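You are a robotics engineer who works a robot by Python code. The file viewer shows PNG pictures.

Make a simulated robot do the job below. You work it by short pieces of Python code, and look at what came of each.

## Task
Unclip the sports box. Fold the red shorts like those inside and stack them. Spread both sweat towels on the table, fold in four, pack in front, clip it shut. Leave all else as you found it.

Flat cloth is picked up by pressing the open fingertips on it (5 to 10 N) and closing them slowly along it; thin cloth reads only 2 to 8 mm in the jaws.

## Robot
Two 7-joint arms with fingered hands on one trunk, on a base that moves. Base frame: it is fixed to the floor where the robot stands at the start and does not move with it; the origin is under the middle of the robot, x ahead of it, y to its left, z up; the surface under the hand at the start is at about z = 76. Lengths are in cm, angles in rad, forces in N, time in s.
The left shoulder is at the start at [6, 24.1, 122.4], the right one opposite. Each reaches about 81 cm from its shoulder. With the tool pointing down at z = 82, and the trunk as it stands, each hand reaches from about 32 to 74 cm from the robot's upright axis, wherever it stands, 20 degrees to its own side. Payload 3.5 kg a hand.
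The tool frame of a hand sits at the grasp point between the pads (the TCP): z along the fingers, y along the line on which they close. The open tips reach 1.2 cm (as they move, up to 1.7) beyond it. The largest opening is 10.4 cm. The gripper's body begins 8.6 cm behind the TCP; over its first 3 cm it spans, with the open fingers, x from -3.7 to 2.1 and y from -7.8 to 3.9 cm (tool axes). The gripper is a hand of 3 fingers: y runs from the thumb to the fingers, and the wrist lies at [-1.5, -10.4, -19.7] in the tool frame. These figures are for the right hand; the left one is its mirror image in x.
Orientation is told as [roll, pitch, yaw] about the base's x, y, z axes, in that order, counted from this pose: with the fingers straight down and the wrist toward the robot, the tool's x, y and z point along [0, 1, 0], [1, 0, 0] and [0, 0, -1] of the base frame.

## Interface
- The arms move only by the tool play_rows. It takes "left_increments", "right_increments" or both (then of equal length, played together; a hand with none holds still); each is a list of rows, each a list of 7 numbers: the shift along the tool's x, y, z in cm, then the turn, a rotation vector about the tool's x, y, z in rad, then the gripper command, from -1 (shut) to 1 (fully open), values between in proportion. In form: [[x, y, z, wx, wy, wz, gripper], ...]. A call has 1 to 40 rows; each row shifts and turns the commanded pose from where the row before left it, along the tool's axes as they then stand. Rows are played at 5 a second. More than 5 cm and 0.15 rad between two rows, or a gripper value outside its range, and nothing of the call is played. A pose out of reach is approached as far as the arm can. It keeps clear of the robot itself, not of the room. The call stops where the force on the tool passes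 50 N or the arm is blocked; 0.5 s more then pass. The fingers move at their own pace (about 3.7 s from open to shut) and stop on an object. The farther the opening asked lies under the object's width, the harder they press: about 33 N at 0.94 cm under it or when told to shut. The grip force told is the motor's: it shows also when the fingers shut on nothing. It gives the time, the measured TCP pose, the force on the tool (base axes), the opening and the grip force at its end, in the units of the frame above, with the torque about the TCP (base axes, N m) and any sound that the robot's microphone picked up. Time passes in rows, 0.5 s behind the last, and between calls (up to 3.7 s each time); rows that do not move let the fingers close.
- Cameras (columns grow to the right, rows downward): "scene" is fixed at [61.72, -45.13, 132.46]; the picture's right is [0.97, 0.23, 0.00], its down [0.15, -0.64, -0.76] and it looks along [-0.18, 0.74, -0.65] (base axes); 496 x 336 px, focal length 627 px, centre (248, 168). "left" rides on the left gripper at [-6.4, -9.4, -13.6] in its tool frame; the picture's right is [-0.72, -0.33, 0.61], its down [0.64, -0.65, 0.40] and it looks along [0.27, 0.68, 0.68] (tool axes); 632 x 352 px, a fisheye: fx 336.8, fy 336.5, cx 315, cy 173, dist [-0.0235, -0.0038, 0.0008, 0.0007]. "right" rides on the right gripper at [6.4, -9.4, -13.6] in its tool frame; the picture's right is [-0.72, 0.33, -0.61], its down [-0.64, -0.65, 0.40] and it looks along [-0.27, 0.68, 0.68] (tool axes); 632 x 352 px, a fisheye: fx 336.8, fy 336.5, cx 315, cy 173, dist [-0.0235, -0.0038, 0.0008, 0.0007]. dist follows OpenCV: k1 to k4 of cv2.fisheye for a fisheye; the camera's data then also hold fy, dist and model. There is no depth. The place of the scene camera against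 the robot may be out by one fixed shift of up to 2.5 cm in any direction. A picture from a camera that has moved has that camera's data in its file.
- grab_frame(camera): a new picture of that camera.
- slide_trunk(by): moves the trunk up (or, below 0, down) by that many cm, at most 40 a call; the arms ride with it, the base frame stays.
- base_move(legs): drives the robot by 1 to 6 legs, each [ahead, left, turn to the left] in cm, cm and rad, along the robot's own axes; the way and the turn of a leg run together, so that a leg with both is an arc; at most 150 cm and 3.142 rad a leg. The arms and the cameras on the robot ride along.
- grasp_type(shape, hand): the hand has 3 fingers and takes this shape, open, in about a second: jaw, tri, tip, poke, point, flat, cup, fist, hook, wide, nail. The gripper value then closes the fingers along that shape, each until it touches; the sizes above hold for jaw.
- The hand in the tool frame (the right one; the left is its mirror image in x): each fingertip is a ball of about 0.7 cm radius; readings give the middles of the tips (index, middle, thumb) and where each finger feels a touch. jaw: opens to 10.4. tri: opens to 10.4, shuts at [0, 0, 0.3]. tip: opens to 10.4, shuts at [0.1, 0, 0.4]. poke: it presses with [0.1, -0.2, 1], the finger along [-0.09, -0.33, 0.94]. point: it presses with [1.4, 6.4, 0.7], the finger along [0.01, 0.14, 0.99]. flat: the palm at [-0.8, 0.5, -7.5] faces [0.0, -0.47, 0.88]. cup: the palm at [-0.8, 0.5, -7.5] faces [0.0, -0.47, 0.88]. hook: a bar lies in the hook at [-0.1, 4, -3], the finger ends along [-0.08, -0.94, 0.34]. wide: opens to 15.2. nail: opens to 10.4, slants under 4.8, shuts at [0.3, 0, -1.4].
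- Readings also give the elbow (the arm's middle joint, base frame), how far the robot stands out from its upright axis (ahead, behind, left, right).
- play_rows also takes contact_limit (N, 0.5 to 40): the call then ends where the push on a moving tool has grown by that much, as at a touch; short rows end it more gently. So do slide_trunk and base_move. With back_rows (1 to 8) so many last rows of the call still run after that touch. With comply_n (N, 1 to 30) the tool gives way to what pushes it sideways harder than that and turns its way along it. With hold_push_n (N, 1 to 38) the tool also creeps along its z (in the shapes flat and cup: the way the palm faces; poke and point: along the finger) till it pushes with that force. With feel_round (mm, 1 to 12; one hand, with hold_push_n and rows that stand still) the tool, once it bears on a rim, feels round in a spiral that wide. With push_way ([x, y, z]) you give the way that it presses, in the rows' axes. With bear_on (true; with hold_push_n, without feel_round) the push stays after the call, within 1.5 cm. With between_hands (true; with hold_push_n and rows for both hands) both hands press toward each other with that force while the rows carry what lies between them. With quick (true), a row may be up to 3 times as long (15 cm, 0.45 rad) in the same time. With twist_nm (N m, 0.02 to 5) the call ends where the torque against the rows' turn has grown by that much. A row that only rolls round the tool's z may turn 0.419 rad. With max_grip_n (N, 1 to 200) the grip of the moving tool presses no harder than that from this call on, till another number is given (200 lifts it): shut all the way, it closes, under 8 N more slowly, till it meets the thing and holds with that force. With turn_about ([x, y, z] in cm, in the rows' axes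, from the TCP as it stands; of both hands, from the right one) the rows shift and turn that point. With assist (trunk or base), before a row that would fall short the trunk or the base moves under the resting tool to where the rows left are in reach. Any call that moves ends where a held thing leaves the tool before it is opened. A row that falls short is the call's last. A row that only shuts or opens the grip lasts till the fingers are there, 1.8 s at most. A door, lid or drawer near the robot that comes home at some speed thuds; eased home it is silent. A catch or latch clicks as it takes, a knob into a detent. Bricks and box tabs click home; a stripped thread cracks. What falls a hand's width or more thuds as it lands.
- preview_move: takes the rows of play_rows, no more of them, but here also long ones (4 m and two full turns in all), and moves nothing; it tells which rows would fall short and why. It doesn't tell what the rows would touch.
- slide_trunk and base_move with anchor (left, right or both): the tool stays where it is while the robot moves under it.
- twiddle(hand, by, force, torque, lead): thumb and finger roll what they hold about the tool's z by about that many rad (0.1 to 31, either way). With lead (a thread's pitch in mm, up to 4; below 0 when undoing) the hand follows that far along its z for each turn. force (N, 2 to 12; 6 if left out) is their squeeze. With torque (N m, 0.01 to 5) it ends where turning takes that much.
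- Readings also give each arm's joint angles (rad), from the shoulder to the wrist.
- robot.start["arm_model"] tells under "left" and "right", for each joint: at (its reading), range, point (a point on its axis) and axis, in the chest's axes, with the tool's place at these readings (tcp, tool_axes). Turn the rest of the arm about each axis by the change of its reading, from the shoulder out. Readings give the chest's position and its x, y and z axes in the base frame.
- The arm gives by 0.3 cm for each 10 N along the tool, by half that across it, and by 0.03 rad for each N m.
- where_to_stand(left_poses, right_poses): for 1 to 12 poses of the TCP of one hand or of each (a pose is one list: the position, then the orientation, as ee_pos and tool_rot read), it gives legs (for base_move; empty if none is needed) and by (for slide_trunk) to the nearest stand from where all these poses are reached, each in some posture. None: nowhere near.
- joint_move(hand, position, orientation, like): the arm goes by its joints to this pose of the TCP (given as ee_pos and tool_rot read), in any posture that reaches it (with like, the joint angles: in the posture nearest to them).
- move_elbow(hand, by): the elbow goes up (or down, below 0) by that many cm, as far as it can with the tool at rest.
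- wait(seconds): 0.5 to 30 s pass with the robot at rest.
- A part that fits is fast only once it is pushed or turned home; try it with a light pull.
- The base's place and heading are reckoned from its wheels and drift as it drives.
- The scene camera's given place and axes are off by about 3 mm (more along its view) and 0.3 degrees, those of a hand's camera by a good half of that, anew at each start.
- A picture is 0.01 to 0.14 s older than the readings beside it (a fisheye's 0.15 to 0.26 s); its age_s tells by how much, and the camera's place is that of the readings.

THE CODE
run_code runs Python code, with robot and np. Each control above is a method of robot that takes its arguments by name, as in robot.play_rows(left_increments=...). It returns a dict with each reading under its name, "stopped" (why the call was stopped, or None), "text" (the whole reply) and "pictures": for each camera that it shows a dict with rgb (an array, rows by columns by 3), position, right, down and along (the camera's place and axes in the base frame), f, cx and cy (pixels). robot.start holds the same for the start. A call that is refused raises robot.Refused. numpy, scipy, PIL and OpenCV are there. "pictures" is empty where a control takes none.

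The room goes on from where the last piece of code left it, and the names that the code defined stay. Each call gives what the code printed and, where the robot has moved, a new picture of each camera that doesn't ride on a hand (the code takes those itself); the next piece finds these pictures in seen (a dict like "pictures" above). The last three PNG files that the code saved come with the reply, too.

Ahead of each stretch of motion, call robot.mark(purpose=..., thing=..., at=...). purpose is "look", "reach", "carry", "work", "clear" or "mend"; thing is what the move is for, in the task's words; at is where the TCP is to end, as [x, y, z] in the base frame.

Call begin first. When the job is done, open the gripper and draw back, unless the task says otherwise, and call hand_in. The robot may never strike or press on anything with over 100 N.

Request:
begin()

```text
The code runs in /workdir/runs/start0.
clock: 0.0
left_ee_pos: [37.19, 17.37, 91.06]
left_tool_rot: [0.0, -0.002, 0.002]
left_force: [0.0, 0.0, 0.0]
left_ft_torque: [0.0, 0.0, 0.0]
left_gripper_width: 10.36
left_gripper_force: 0.1
left_shape: jaw
left_fingertips: [[-0.58, 5.74, 0.27], [1.04, 5.85, 0.44], [0.08, -5.85, 0.24]]
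left_joint angles: [0.068, 0.138, -0.302, 2.484, -0.093, -1.784, 0.3]
left_elbow: [7.5, 27.3, 92.3]
right_ee_pos: [44.21, -16.66, 91.28]
right_tool_rot: [0.0, 0.0, 0.0]
right_force: [0.0, 0.0, 0.0]
right_ft_torque: [0.0, 0.0, 0.0]
right_gripper_width: 10.36
right_gripper_force: 0.0
right_shape: jaw
right_fingertips: [[0.58, 5.82, 0.32], [-1.1, 5.88, 0.39], [0.0, -5.86, 0.19]]
right_joint angles: [0.365, 0.321, -0.438, 2.238, 0.105, -1.745, 0.546]
right_elbow: [15.8, -32.4, 95.0]
trunk travel left (down, up): [-32.0, 43.4]
robot x, y, heading: [0.01, 0.08, -0.0]
stands out: [52.0, 24.0, 33.0, 39.0]
chest position: [4.02, 0.0, 122.61]
chest axes: [[0.9937, 0.0, -0.1118], [0.0, 1.0, 0.0], [0.1118, 0.0, 0.9937]]
at 0 s; pictures: scene
```

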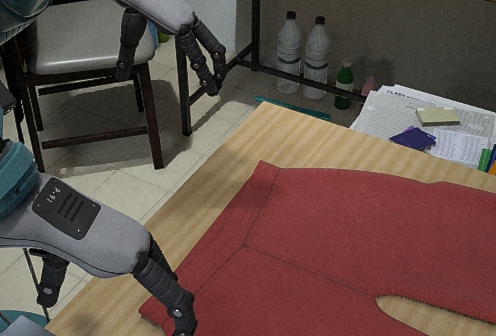

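```python
from PIL import Image
import json
print(robot.start.keys())
print(robot.start['text'] if 'text' in robot.start else '')
print(json.dumps(robot.start['arm_model'],default=str))
def grab(c,name=None,scale=2):
    r=robot.grab_frame(camera=c)
    p=r['pictures'][c]
    im=Image.fromarray(p['rgb'])
    im=im.resize((im.width*scale,im.height*scale),Image.LANCZOS)
    im.save(name or f'{c}.png')
    return p
L0=grab('left');R0=grab('right');S0=grab('scene')
for p in (L0,R0,S0): print({k:v for k,v in p.items() if k!='rgb'})
```

```text
dict_keys(['stopped', 'text', 'clock', 'left_ee_pos', 'left_tool_rot', 'left_force', 'left_ft_torque', 'left_gripper_width', 'left_gripper_force', 'left_shape', 'left_fingertips', 'left_joint angles', 'left_elbow', 'right_ee_pos', 'right_tool_rot', 'right_force', 'right_ft_torque', 'right_gripper_width', 'right_gripper_force', 'right_shape', 'right_fingertips', 'right_joint angles', 'right_elbow', 'trunk travel left (down, up)', 'robot x, y, heading', 'stands out', 'chest position', 'chest axes', 'pictures', 'arm_model'])
clock: 0.0
left_ee_pos: [37.19, 17.37, 91.06]
left_tool_rot: [0.0, -0.002, 0.002]
left_force: [0.0, 0.0, 0.0]
left_ft_torque: [0.0, 0.0, 0.0]
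left_gripper_width: 10.36
left_gripper_force: 0.1
left_shape: jaw
left_fingertips: [[-0.58, 5.74, 0.27], [1.04, 5.85, 0.44], [0.08, -5.85, 0.24]]
left_joint angles: [0.068, 0.138, -0.302, 2.484, -0.093, -1.784, 0.3]
left_elbow: [7.5, 27.3, 92.3]
right_ee_pos: [44.21, -16.66, 91.28]
right_tool_rot: [0.0, 0.0, 0.0]
right_force: [0.0, 0.0, 0.0]
right_ft_torque: [0.0, 0.0, 0.0]
right_gripper_width: 10.36
right_gripper_force: 0.0
right_shape: jaw
right_fingertips: [[0.58, 5.82, 0.32], [-1.1, 5.88, 0.39], [0.0, -5.86, 0.19]]
right_joint angles: [0.365, 0.321, -0.438, 2.238, 0.105, -1.745, 0.546]
right_elbow: [15.8, -32.4, 95.0]
trunk travel left (down, up): [-32.0, 43.4]
robot x, y, heading: [0.01, 0.08, -0.0]
stands out: [52.0, 24.0, 33.0, 39.0]
chest position: [4.02, 0.0, 122.61]
chest axes: [[0.9937, 0.0, -0.1118], [0.0, 1.0, 0.0], [0.1118, 0.0, 0.9937]]
{"left": {"at": [0.06859, 0.13753, -0.30229, 2.48308, -0.09163, -1.78442, 0.30089], "range": [[-1.15192, 2.96706], [-0.40143, 2.56563], [-2.56563, 2.56563], [0.03491, 2.51327], [-2.86234, 2.86234], [-2.00713, 2.00713], [-3.00197, 3.00197]], "point": [[2.0, 17.35, 0.0], [2.0, 24.05, 0.0], [2.61, 25.29, -8.94], [6.79, 27.34, -29.73], [13.81, 24.34, -24.32], [23.86, 18.87, -9.23], [27.65, 18.87, -13.22]], "axis": [[0.0, -1.0, 0.0], [0.9976, 0.0, 0.0686], [-0.0679, -0.1371, 0.9882], [-0.288, -0.9456, -0.151], [-0.5308, 0.2889, -0.7968], [-0.2138, -0.9553, -0.204], [-0.689, -0.0005, 0.7248]], "slides": [false, false, false, false, false, false, false], "tcp": [36.49, 17.37, -27.64], "tool_axes": [[-0.001, 1.0, -0.0003], [0.9935, 0.001, 0.1141], [0.1141, -0.0002, -0.9935]]}, "right": {"at": [0.36547, 0.32097, -0.4372, 2.23734, 0.10472, -1.74498, 0.54576], "range": [[-1.15192, 2.96706], [-0.40143, 2.56563], [-2.56563, 2.56563], [0.03491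, 2.51327], [-2.86234, 2.86234], [-2.00713, 2.00713], [-3.00197, 3.00197]], "point": [[2.0, -17.35, 0.0], [2.0, -24.05, 0.0], [5.07, -26.91, -8.02], [14.8, -32.41, -26.16], [21.54, -27.86, -21.53], [30.87, -18.19, -8.19], [34.65, -18.18, -12.19]], "axis": [[0.0, -1.0, 0.0], [-0.9339, 0.0, -0.3574], [0.3392, -0.3154, -0.8863], [0.2933, -0.8597, 0.4182], [0.4928, 0.5108, 0.7044], [0.3774, -0.8549, 0.3559], [0.6868, 0.0006, -0.7269]], "slides": [false, false, false, false, false, false, false], "tcp": [43.44, -16.66, -26.64], "tool_axes": [[-0.0002, 1.0, 0.0006], [0.9938, 0.0001, 0.1111], [0.1111, 0.0006, -0.9938]]}}
{'position': array([ 27.71,  10.88, 104.58]), 'right': array([-0.3253, -0.7194, -0.6138]), 'down': array([-0.6527,  0.6404, -0.4047]), 'along': array([ 0.6842,  0.269 , -0.6778]), 'f': 336.8, 'cx': 315.0, 'cy': 173.0, 'fy': 336.5, 'dist': array([-0.0235, -0.0038,  0.0008,  0.0007]), 'model': 'fisheye', 'age_s': 0.215}
{'position': array([ 34.86, -10.26, 104.89]), 'right': array([ 0.3272, -0.7198,  0.6122]), 'down': array([-0.654 , -0.6401, -0.4031]), 'along': array([ 0.6821, -0.2685, -0.6801]), 'f': 336.8, 'cx': 315.0, 'cy': 173.0, 'fy': 336.5, 'dist': array([-0.0235, -0.0038,  0.0008,  0.0007]), 'model': 'fisheye', 'age_s': 0.183}
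{'position': array([ 61.72, -45.13, 132.46]), 'right': array([0.9724, 0.2332, 0.    ]), 'down': array([ 0.1524, -0.6354, -0.757 ]), 'along': array([-0.1766,  0.7362, -0.6534]), 'f': 627.0, 'cx': 248.0, 'cy': 168.0, 'age_s': 0.038}
at 0 s; pictures: left.png, right.png, scene.png
```

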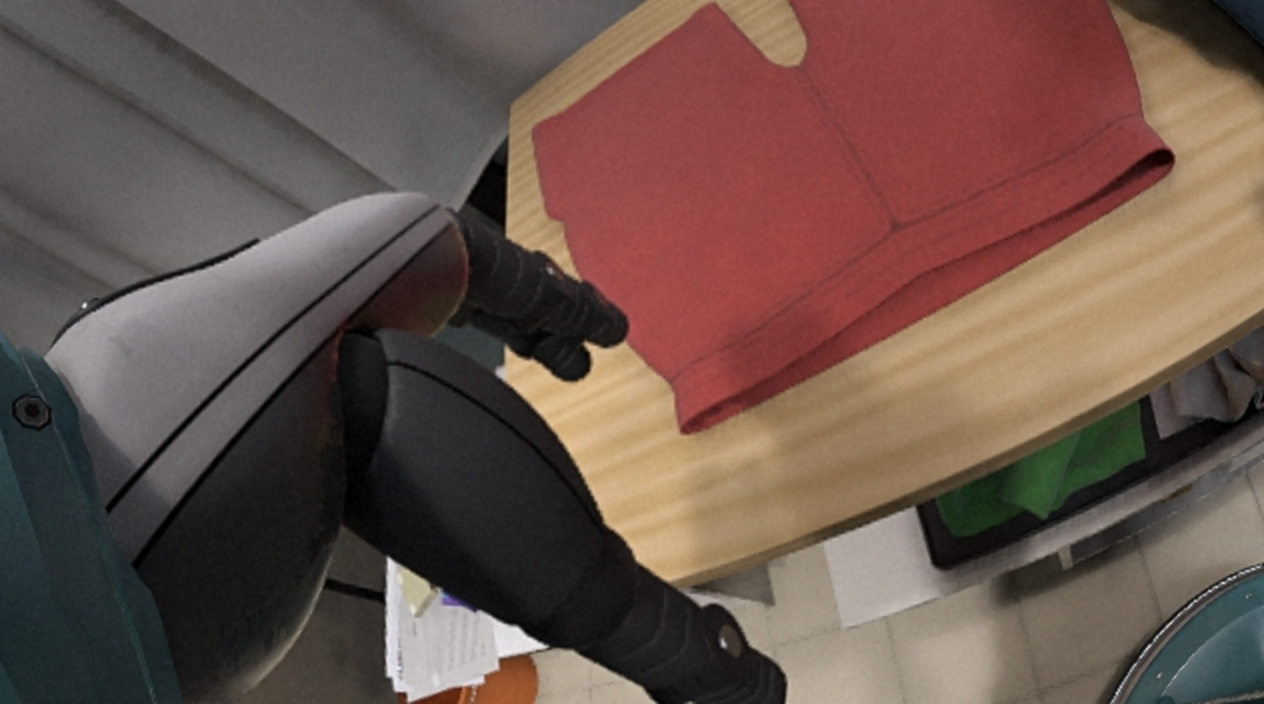

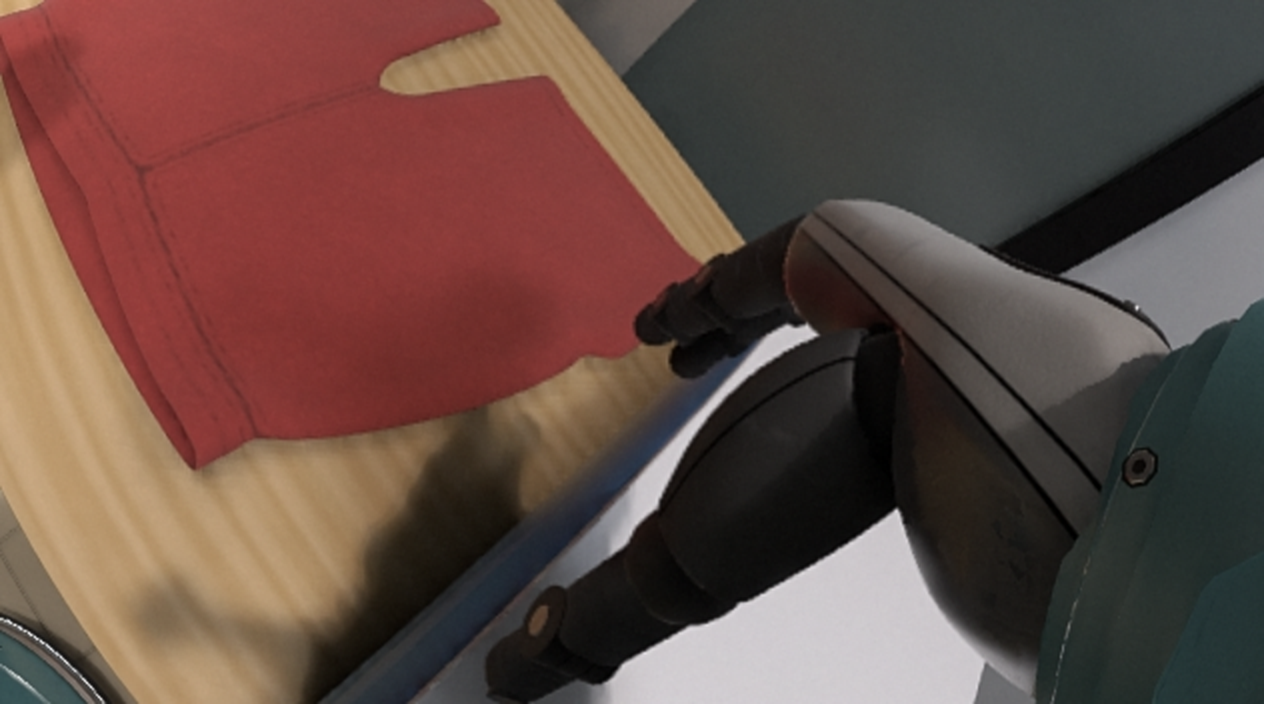

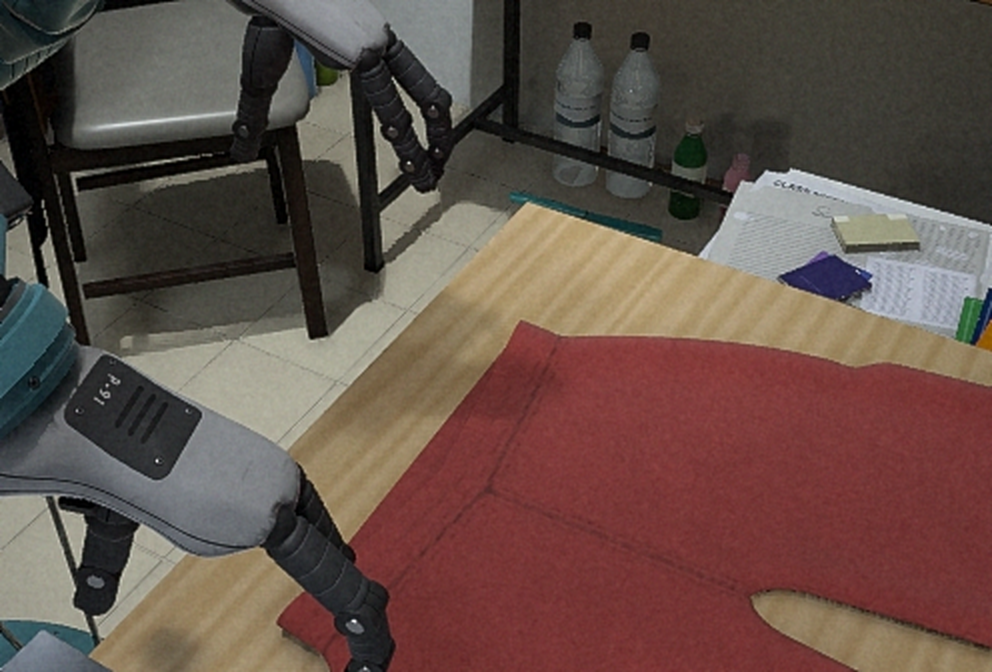

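```python
import cv2
from scipy.spatial.transform import Rotation as Rot
def proj(p,P):
    P=np.asarray(P,float); d=P-p['position']
    x=d@p['right']; y=d@p['down']; z=d@p['along']
    if p.get('model')=='fisheye':
        r=np.hypot(x,y)+1e-12; th=np.arctan2(r,z); k=p['dist']
        td=th*(1+k[0]*th**2+k[1]*th**4+k[2]*th**6+k[3]*th**8)
        u=p['cx']+p['f']*td*x/r; v=p['cy']+p['fy']*td*y/r
        u=np.where(th<1.5,u,-1e4)
        return np.stack([u,v],-1)
    zz=np.where(z>1e-3,z,1e-6)
    return np.stack([p['cx']+p['f']*x/zz,p['cy']+p['f']*y/zz],-1)
def ray(p,u,v):
    if p.get('model')=='fisheye':
        a=(u-p['cx'])/p['f']; b=(v-p['cy'])/p['fy']; td=np.hypot(a,b)+1e-12; th=td;k=p['dist']
        for i in range(20): th=td/(1+k[0]*th**2+k[1]*th**4+k[2]*th**6+k[3]*th**8)
        d=np.sin(th)*(a*p['right']+b*p['down'])/td+np.cos(th)*p['along']
    else:
        d=(u-p['cx'])/p['f']*p['right']+(v-p['cy'])/p['f']*p['down']+p['along']
    return d/np.linalg.norm(d)
def hit(p,u,v,z=76,s=1):
    if s!=1: u=(u+0.5)/s-0.5; v=(v+0.5)/s-0.5
    d=ray(p,u,v); t=(z-p['position'][2])/d[2]; return p['position']+t*d
def tri(obs,s=1):
    A=np.zeros((3,3));b=np.zeros(3);rs=[]
    for p,u,v in obs:
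        if s!=1: u=(u+0.5)/s-0.5; v=(v+0.5)/s-0.5
        d=ray(p,u,v);M=np.eye(3)-np.outer(d,d);A+=M;b+=M@p['position'];rs.append((M,p['position']))
    X=np.linalg.solve(A,b)
    return X.round(2),[round(float(np.linalg.norm(M@(X-c))),2) for M,c in rs]
def ortho(p,z=76,xr=(20,100),yr=(-60,40),ppc=10,name=None,grid=5):
    # picture: up = +x, left = +y
    H=int((xr[1]-xr[0])*ppc);W=int((yr[1]-yr[0])*ppc)
    X=xr[1]-(np.arange(H)+.5)/ppc;Y=yr[1]-(np.arange(W)+.5)/ppc
    XX,YY=np.meshgrid(X,Y,indexing='ij')
    uv=proj(p,np.stack([XX,YY,np.full_like(XX,z)],-1)).astype(np.float32)
    im=cv2.remap(p['rgb'],uv[...,0],uv[...,1],cv2.INTER_CUBIC)
    im=np.ascontiguousarray(im)
    if grid:
        ov=im.copy()
        for x in range(int(np.ceil(xr[0]/grid)*grid),int(xr[1])+1,grid):
            r=int((xr[1]-x)*ppc);cv2.line(ov,(0,r),(W,r),(0,255,255),1)
        for y in range(int(np.ceil(yr[0]/grid)*grid),int(yr[1])+1,grid):
            c=int((yr[1]-y)*ppc);cv2.line(ov,(c,0),(c,H),(0,255,255),1)
        im=cv2.addWeighted(ov,0.25,im,0.75,0)
        for x in range(int(np.ceil(xr[0]/grid)*grid),int(xr[1])+1,grid):
            r=int((xr[1]-x)*ppc);cv2.putText(im,str(x),(2,r-2),0,0.4,(255,255,0),1)
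        for y in range(int(np.ceil(yr[0]/grid)*grid),int(yr[1])+1,grid):
            c=int((yr[1]-y)*ppc);cv2.putText(im,str(y),(c+2,12),0,0.4,(255,255,0),1)
    if name: Image.fromarray(im).save(name)
    return im
ortho(L0,name='a.png');ortho(R0,name='b.png');ortho(S0,name='c.png')
print(tri([(L0,895,228),(R0,143,170),(S0,489,488)],2))
print(tri([(L0,895,228),(R0,143,170)],2))
print(tri([(L0,800,66),(R0,380,83)],2))
print(tri([(L0,1172,155),(R0,197,468)],2))
```

```text
(array([49.75,  5.42, 76.12]), [0.37, 0.5, 0.78])
(array([50.22,  5.75, 75.95]), [0.15, 0.15])
(array([66.03,  1.42, 76.32]), [0.14, 0.14])
(array([41.09, -7.  , 77.21]), [0.2, 0.2])
at 0 s; pictures: a.png, b.png, c.png
```

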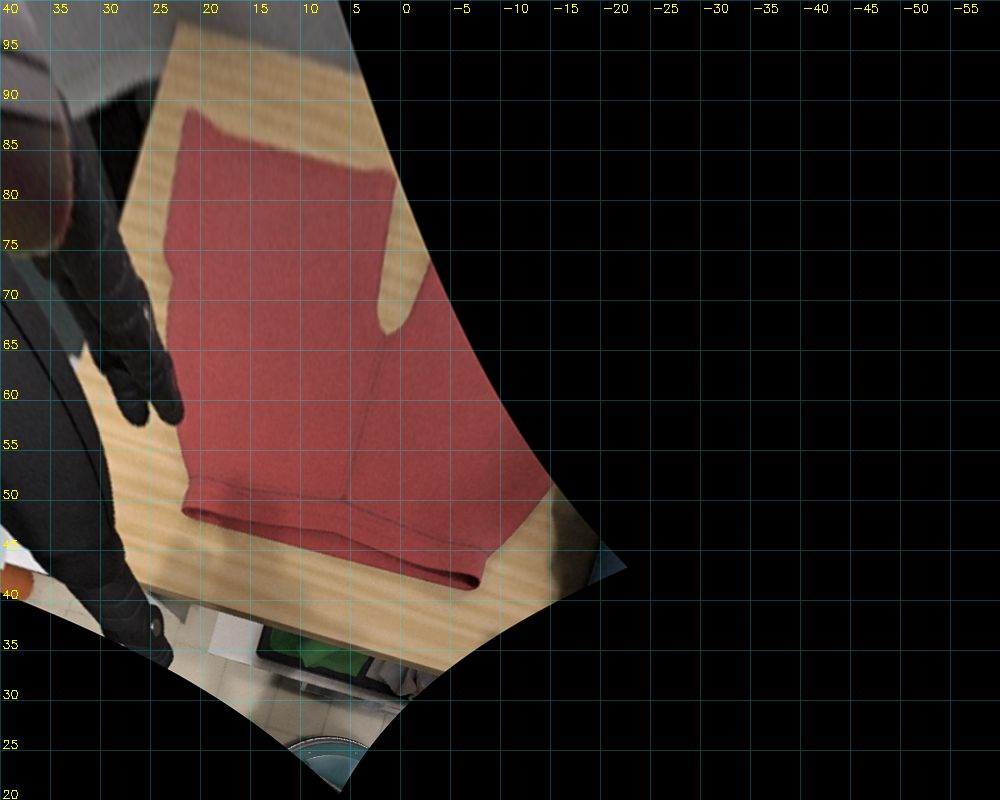

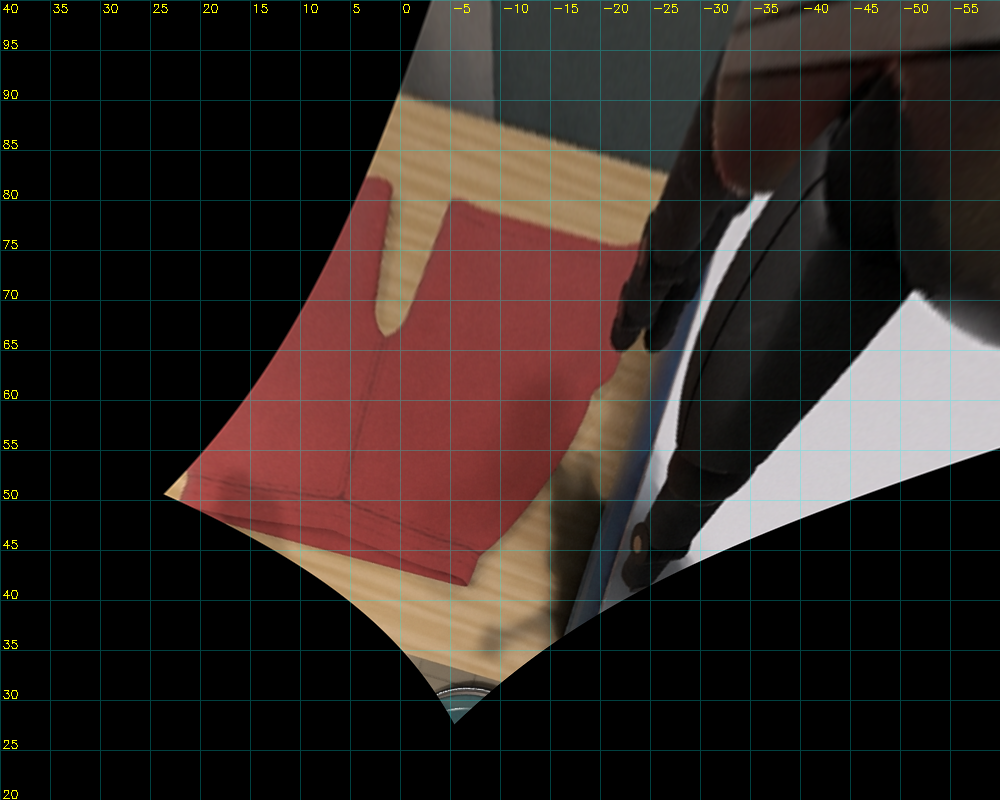

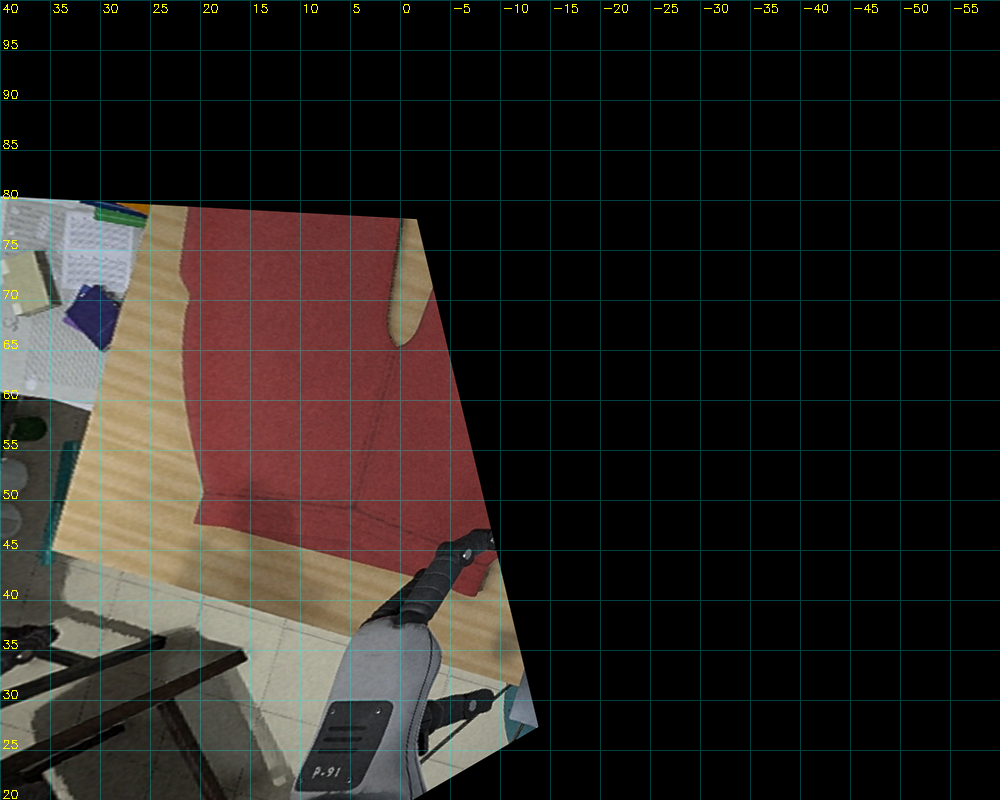

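```python
R0M=np.array([[0,1,0],[1,0,0],[0,0,-1]],float).T
def Rm(rpy): return Rot.from_euler('xyz',rpy).as_matrix()@R0M
def rpy(R): return Rot.from_matrix(R@R0M.T).as_euler('xyz')
ST=dict(robot.start)
GR={'left':1.0,'right':1.0}
def upd(r,show=True):
    global ST
    ST.update({k:v for k,v in r.items() if k!='pictures'})
    if show:
        print('t',r.get('clock'),'stopped:',r.get('stopped'))
        for h in ('left','right'):
            if h+'_ee_pos' in r:
                print(' ',h,r[h+'_ee_pos'],r[h+'_tool_rot'],'F',r[h+'_force'],'w',r[h+'_gripper_width'],'gf',r[h+'_gripper_force'])
        known=('clock','left_ee','right_ee','left_tool','right_tool','left_force:','right_force:','left_ft','right_ft','left_gripper','right_gripper','left_shape','right_shape','left_fingertips','right_fingertips','left_joint','right_joint','left_elbow','right_elbow','trunk travel','robot x','stands out','chest')
        for l in r['text'].split('\n'):
            if not l.startswith(known): print('  |',l)
    return r
def pose(h): return np.array(ST[h+'_ee_pos'],float),Rm(ST[h+'_tool_rot'])
robot.mark(purpose='look',thing='sports box',at=[44.2,-16.7,115.3])
r=upd(robot.slide_trunk(by=24))
print(r['text'])
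L1=grab('left');R1=grab('right')
```

```text
t 3.5 stopped: None
  left [37.23, 17.39, 114.97] [0.0, -0.002, 0.002] F [-0.8, -0.1, -1.0] w 10.36 gf 0.2
  right [44.21, -16.66, 115.23] [0.0, 0.002, 0.0] F [0.1, 0.4, -0.2] w 10.36 gf 0.1
clock: 3.5
left_ee_pos: [37.23, 17.39, 114.97]
left_tool_rot: [0.0, -0.002, 0.002]
left_force: [-0.8, -0.1, -1.0]
left_ft_torque: [0.01, -0.18, 0.01]
left_gripper_width: 10.36
left_gripper_force: 0.2
left_shape: jaw
left_fingertips: [[-0.58, 5.74, 0.27], [1.04, 5.85, 0.44], [0.08, -5.85, 0.24]]
left_joint angles: [0.056, 0.08, -0.255, 2.356, -0.08, -1.754, 0.241]
left_elbow: [6.5, 25.7, 116.6]
right_ee_pos: [44.21, -16.66, 115.23]
right_tool_rot: [0.0, 0.002, 0.0]
right_force: [0.1, 0.4, -0.2]
right_ft_torque: [-0.06, 0.0, -0.04]
right_gripper_width: 10.36
right_gripper_force: 0.1
right_shape: jaw
right_fingertips: [[0.58, 5.82, 0.32], [-1.1, 5.88, 0.39], [0.0, -5.86, 0.19]]
right_joint angles: [0.312, 0.215, -0.363, 2.098, 0.068, -1.7, 0.422]
right_elbow: [13.8, -29.5, 119.0]
trunk travel left (down, up): [-56.0, 19.4]
robot x, y, heading: [0.01, 0.08, -0.0]
stands out: [52.0, 24.0, 32.0, 36.0]
chest position: [0.39, -0.0, 146.57]
chest axes: [[0.9999, 0.0, -0.0105], [0.0, 1.0, 0.0], [0.0105, 0.0, 0.9999]]
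at 4 s; pictures: scene, left.png, right.png
```

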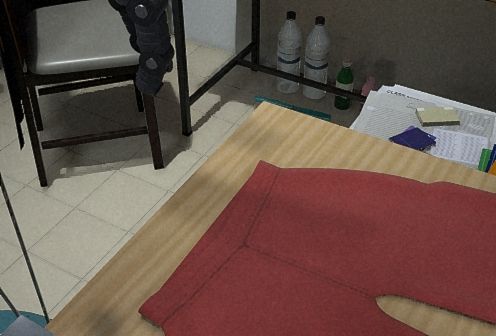

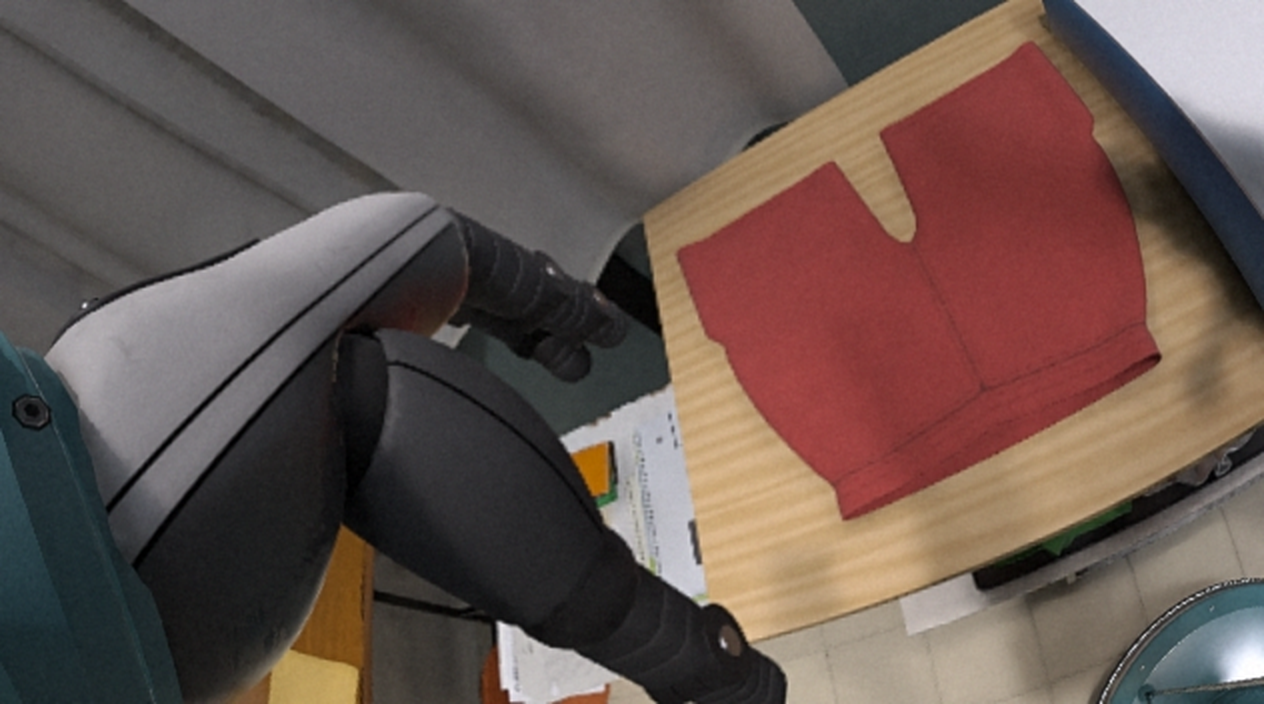

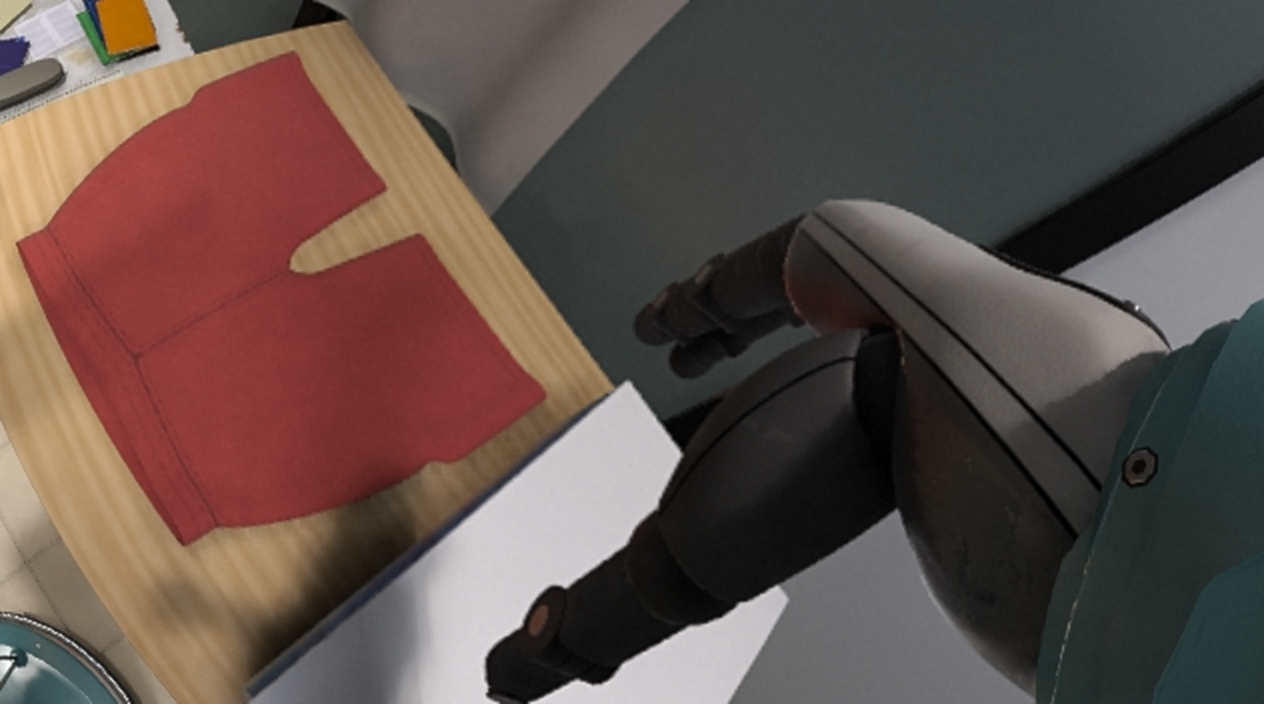

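```python
print(tri([(L1,1047,0),(R1,627,381)],2))
for z in (82,84,86,88,90):
    print(z,[hit(R1,u,v,z,2).round(1) for u,v in [(627,381),(787,598),(252,697),(733,703)]],[hit(R0,u,v,z,2).round(1) for u,v in [(415,703),(600,520),(780,328)]],[hit(L1,u,v,z,2).round(1) for u,v in [(1075,0),(1263,225)]])
ortho(L1,xr=(10,100),yr=(-70,45),name='a.png');ortho(R1,xr=(10,100),yr=(-70,45),name='b.png')
def crop(p,box,s=4,name='c.png',gain=1):
    im=Image.fromarray(np.clip(p['rgb']*float(gain),0,255).astype(np.uint8)).crop(box);im=im.resize((im.width*s,im.height*s),Image.BICUBIC);im.save(name)
crop(L0,(400,140,632,352),5,gain=1.6)
```

```text
(array([ 76.11, -30.13,  80.77]), [2.1, 2.1])
82 [array([ 77.8, -30.1,  82. ]), array([ 68.8, -58.2,  82. ]), array([ 35.1, -16.2,  82. ]), array([ 54.8, -54.7,  82. ])] [array([ 38. , -18.1,  82. ]), array([ 48.7, -21.6,  82. ]), array([ 68.3, -28.1,  82. ])] [array([ 69.4, -29.9,  82. ]), array([ 40.2, -19.8,  82. ])]
84 [array([ 76. , -29.2,  84. ]), array([ 67.4, -56.2,  84. ]), array([ 35.1, -16. ,  84. ]), array([ 53.9, -52.8,  84. ])] [array([ 37.7, -17.4,  84. ]), array([ 47.5, -20.6,  84. ]), array([ 65.4, -26.5,  84. ])] [array([ 67.7, -28.1,  84. ]), array([ 39.6, -18.4,  84. ])]
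86 [array([ 74.2, -28.4,  86. ]), array([ 65.9, -54.1,  86. ]), array([ 35.1, -15.7,  86. ]), array([ 53.1, -50.9,  86. ])] [array([ 37.4, -16.7,  86. ]), array([ 46.3, -19.6,  86. ]), array([ 62.4, -25. ,  86. ])] [array([ 65.9, -26.4,  86. ]), array([ 39.1, -17.1,  86. ])]
88 [array([ 72.3, -27.5,  88. ]), array([ 64.5, -52.1,  88. ]), array([ 35.1, -15.5,  88. ]), array([ 52.2, -49. ,  88. ])] [array([ 37.1, -16. ,  88. ]), array([ 45.1, -18.6,  88. ]), array([ 59.5, -23.4,  88. ])] [array([ 64.1, -24.6,  88. ]), array([ 38.6, -15.8,  88. ])]
90 [array([ 70.5, -26.7,  90. ]), array([ 63., -50.,  90.]), array([ 35. , -15.2,  90. ]), array([ 51.4, -47.1,  90. ])] [array([ 36.9, -15.3,  90. ]), array([ 43.9, -17.6,  90. ]), array([ 56.6, -21.9,  90. ])] [array([ 62.3, -22.9,  90. ]), array([ 38. , -14.5,  90. ])]
at 4 s; pictures: a.png, b.png, c.png
```

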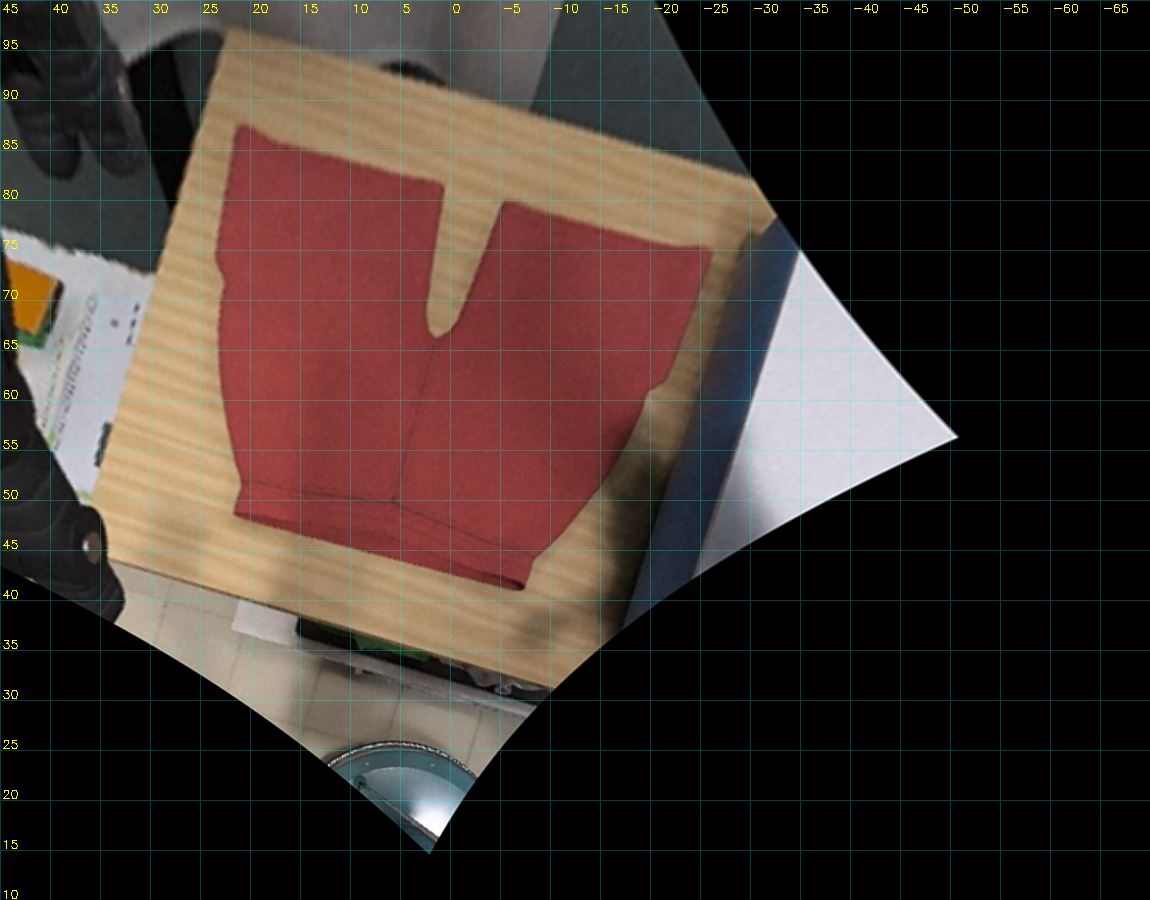

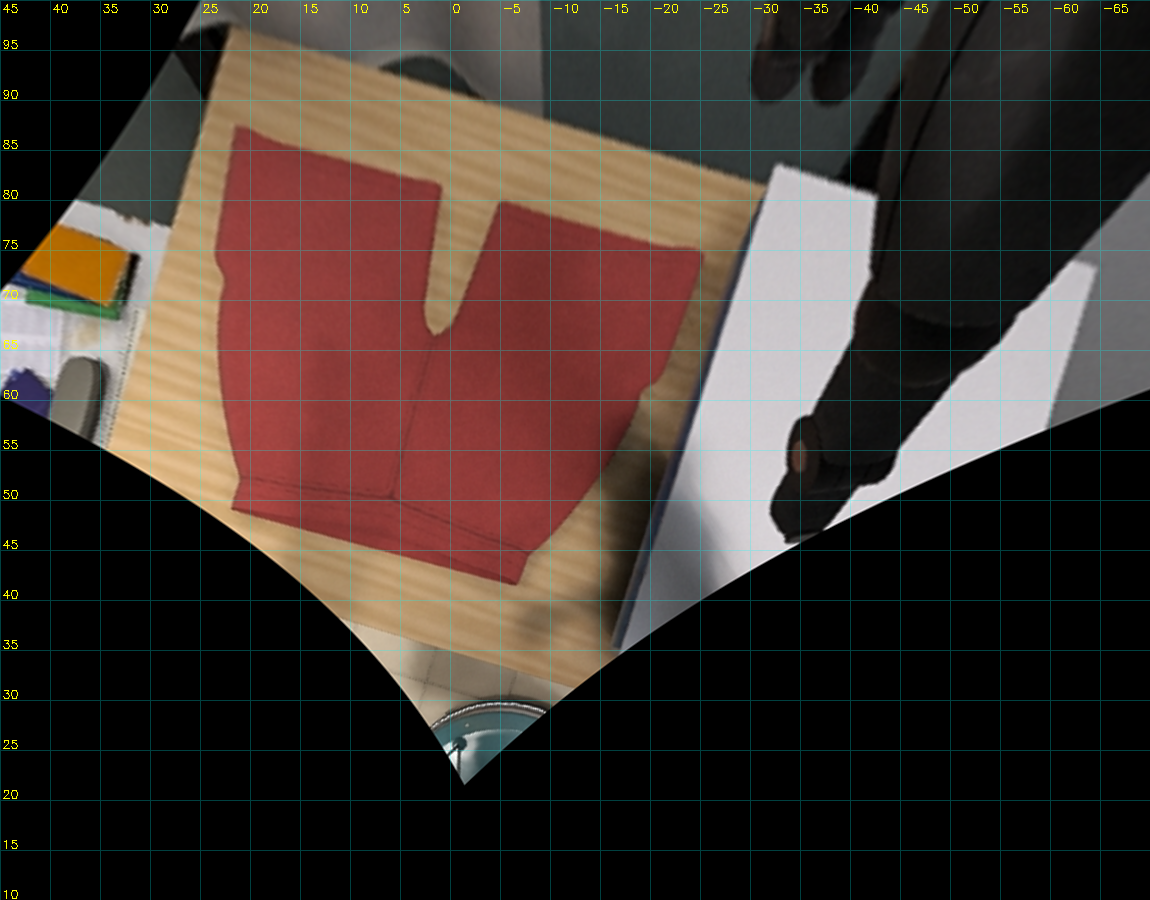

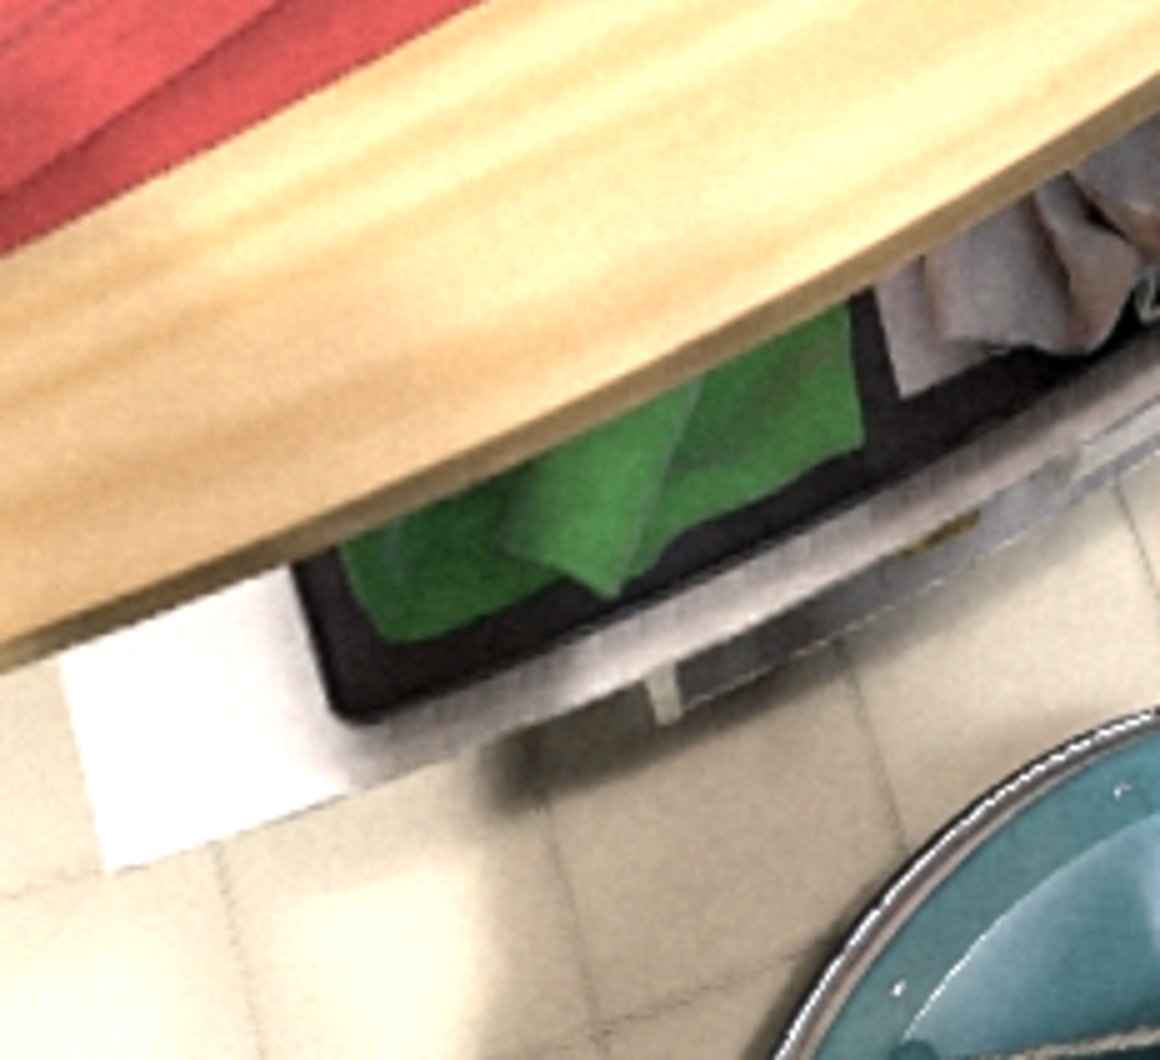

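```python
TH=-0.284
print([hit(S0,u,v,0).round(1) for u,v in [(157,168),(42,185),(186,135)]])
def leg_to(x,y,th):
    x0,y0,t0=ST['robot x, y, heading']
    dt=th-t0
    d=np.array([x-x0,y-y0]); c,s=np.cos(t0),np.sin(t0)
    d=np.array([c*d[0]+s*d[1],-s*d[0]+c*d[1]])
    if abs(dt)>1e-4:
        V=np.array([[np.sin(dt),-(1-np.cos(dt))],[1-np.cos(dt),np.sin(dt)]])/dt
        d=np.linalg.solve(V,d)
    return [float(d[0]),float(d[1]),float(dt)]
RT=Rot.from_euler('z',TH).as_matrix()
def W(u,v,z=0): return RT@np.array([u,v,z],float)   # table frame -> base frame
def T(p): return RT.T@np.asarray(p,float)
b=W(-17,-12)
lg=leg_to(b[0],b[1],TH);print(lg)
robot.mark(purpose='look',thing='sports box',at=W(27.2,-28.7,115.2).tolist())
r=upd(robot.base_move(legs=[lg]));print(ST['robot x, y, heading'])
L2=grab('left');R2=grab('right')
```

```text
[array([-2.7, 97.3,  0. ]), array([-35. ,  81.1,   0. ]), array([  1.1, 116. ,   0. ])]
[-18.588156134413918, -9.586116937314532, -0.284]
t 5.0 stopped: None
  left [20.46, -1.1, 115.16] [0.004, -0.005, -0.292] F [-0.9, 0.6, -0.2] w 10.36 gf 0.1
  right [17.37, -35.69, 115.36] [0.004, -0.003, -0.291] F [-0.1, -0.5, 0.1] w 10.36 gf 0.2
[-20.02, -6.95, -0.288]
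at 5 s; pictures: scene, left.png, right.png
```

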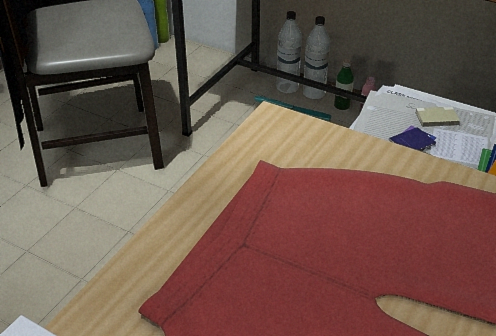

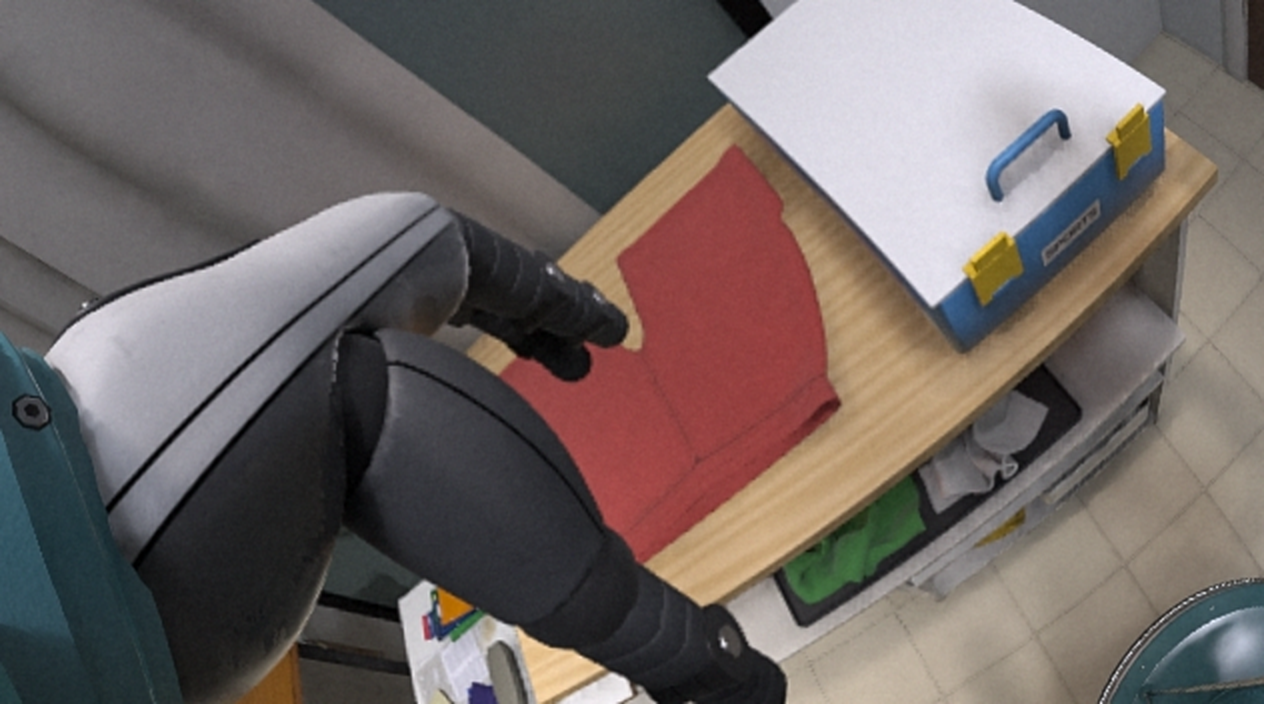

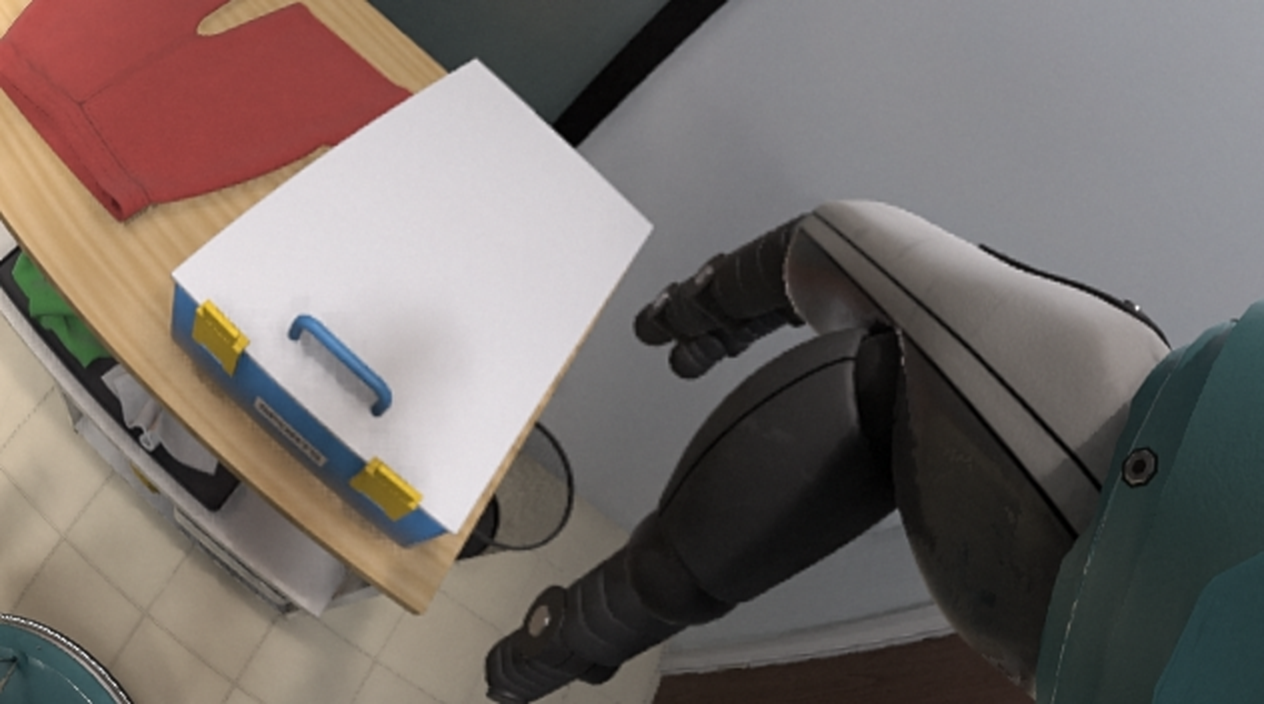

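```python
crop(L2,(450,30,600,190),7,'a.png');crop(R2,(75,120,245,285),7,'b.png')
for nm,a,b in [('lid FL',(931,306),(173,272)),('lid FR',(1165,92),(455,533)),('lid BL',(708,76),(476,59)),('bot FL',(964,351),(172,339)),('bot FR',(1165,170),(405,547)),('table FR',(1216,170),(420,612)),('shorts',(696,461),(82,104))]:
    X,e=tri([(L2,*a),(R2,*b)],2);print(nm,T(X).round(1),e)
print(T(tri([(R1,787,598),(R2,653,227)],2)[0]),T(tri([(R1,627,381),(R2,476,59)],2)[0]))
print(T([50.22,5.75,75.95]))
```

```text
lid FL [36.6 -7.2 85.7] [0.19, 0.19]
lid FR [ 34.8 -34.3  86.6] [0.18, 0.18]
lid BL [78.2 -9.1 86.2] [0.13, 0.13]
bot FL [36.6 -8.  76. ] [0.01, 0.01]
bot FR [ 35.1 -33.8  76.8] [0.29, 0.29]
table FR [ 31.3 -37.7  76.4] [0.21, 0.21]
shorts [47.1 18.9 74.4] [0.07, 0.07]
[ 83.9809958  -37.85510989  80.7       ] [84.51233531 -7.44819985 81.15      ]
[46.59716734 19.59119434 75.95      ]
at 5 s; pictures: a.png, b.png
```

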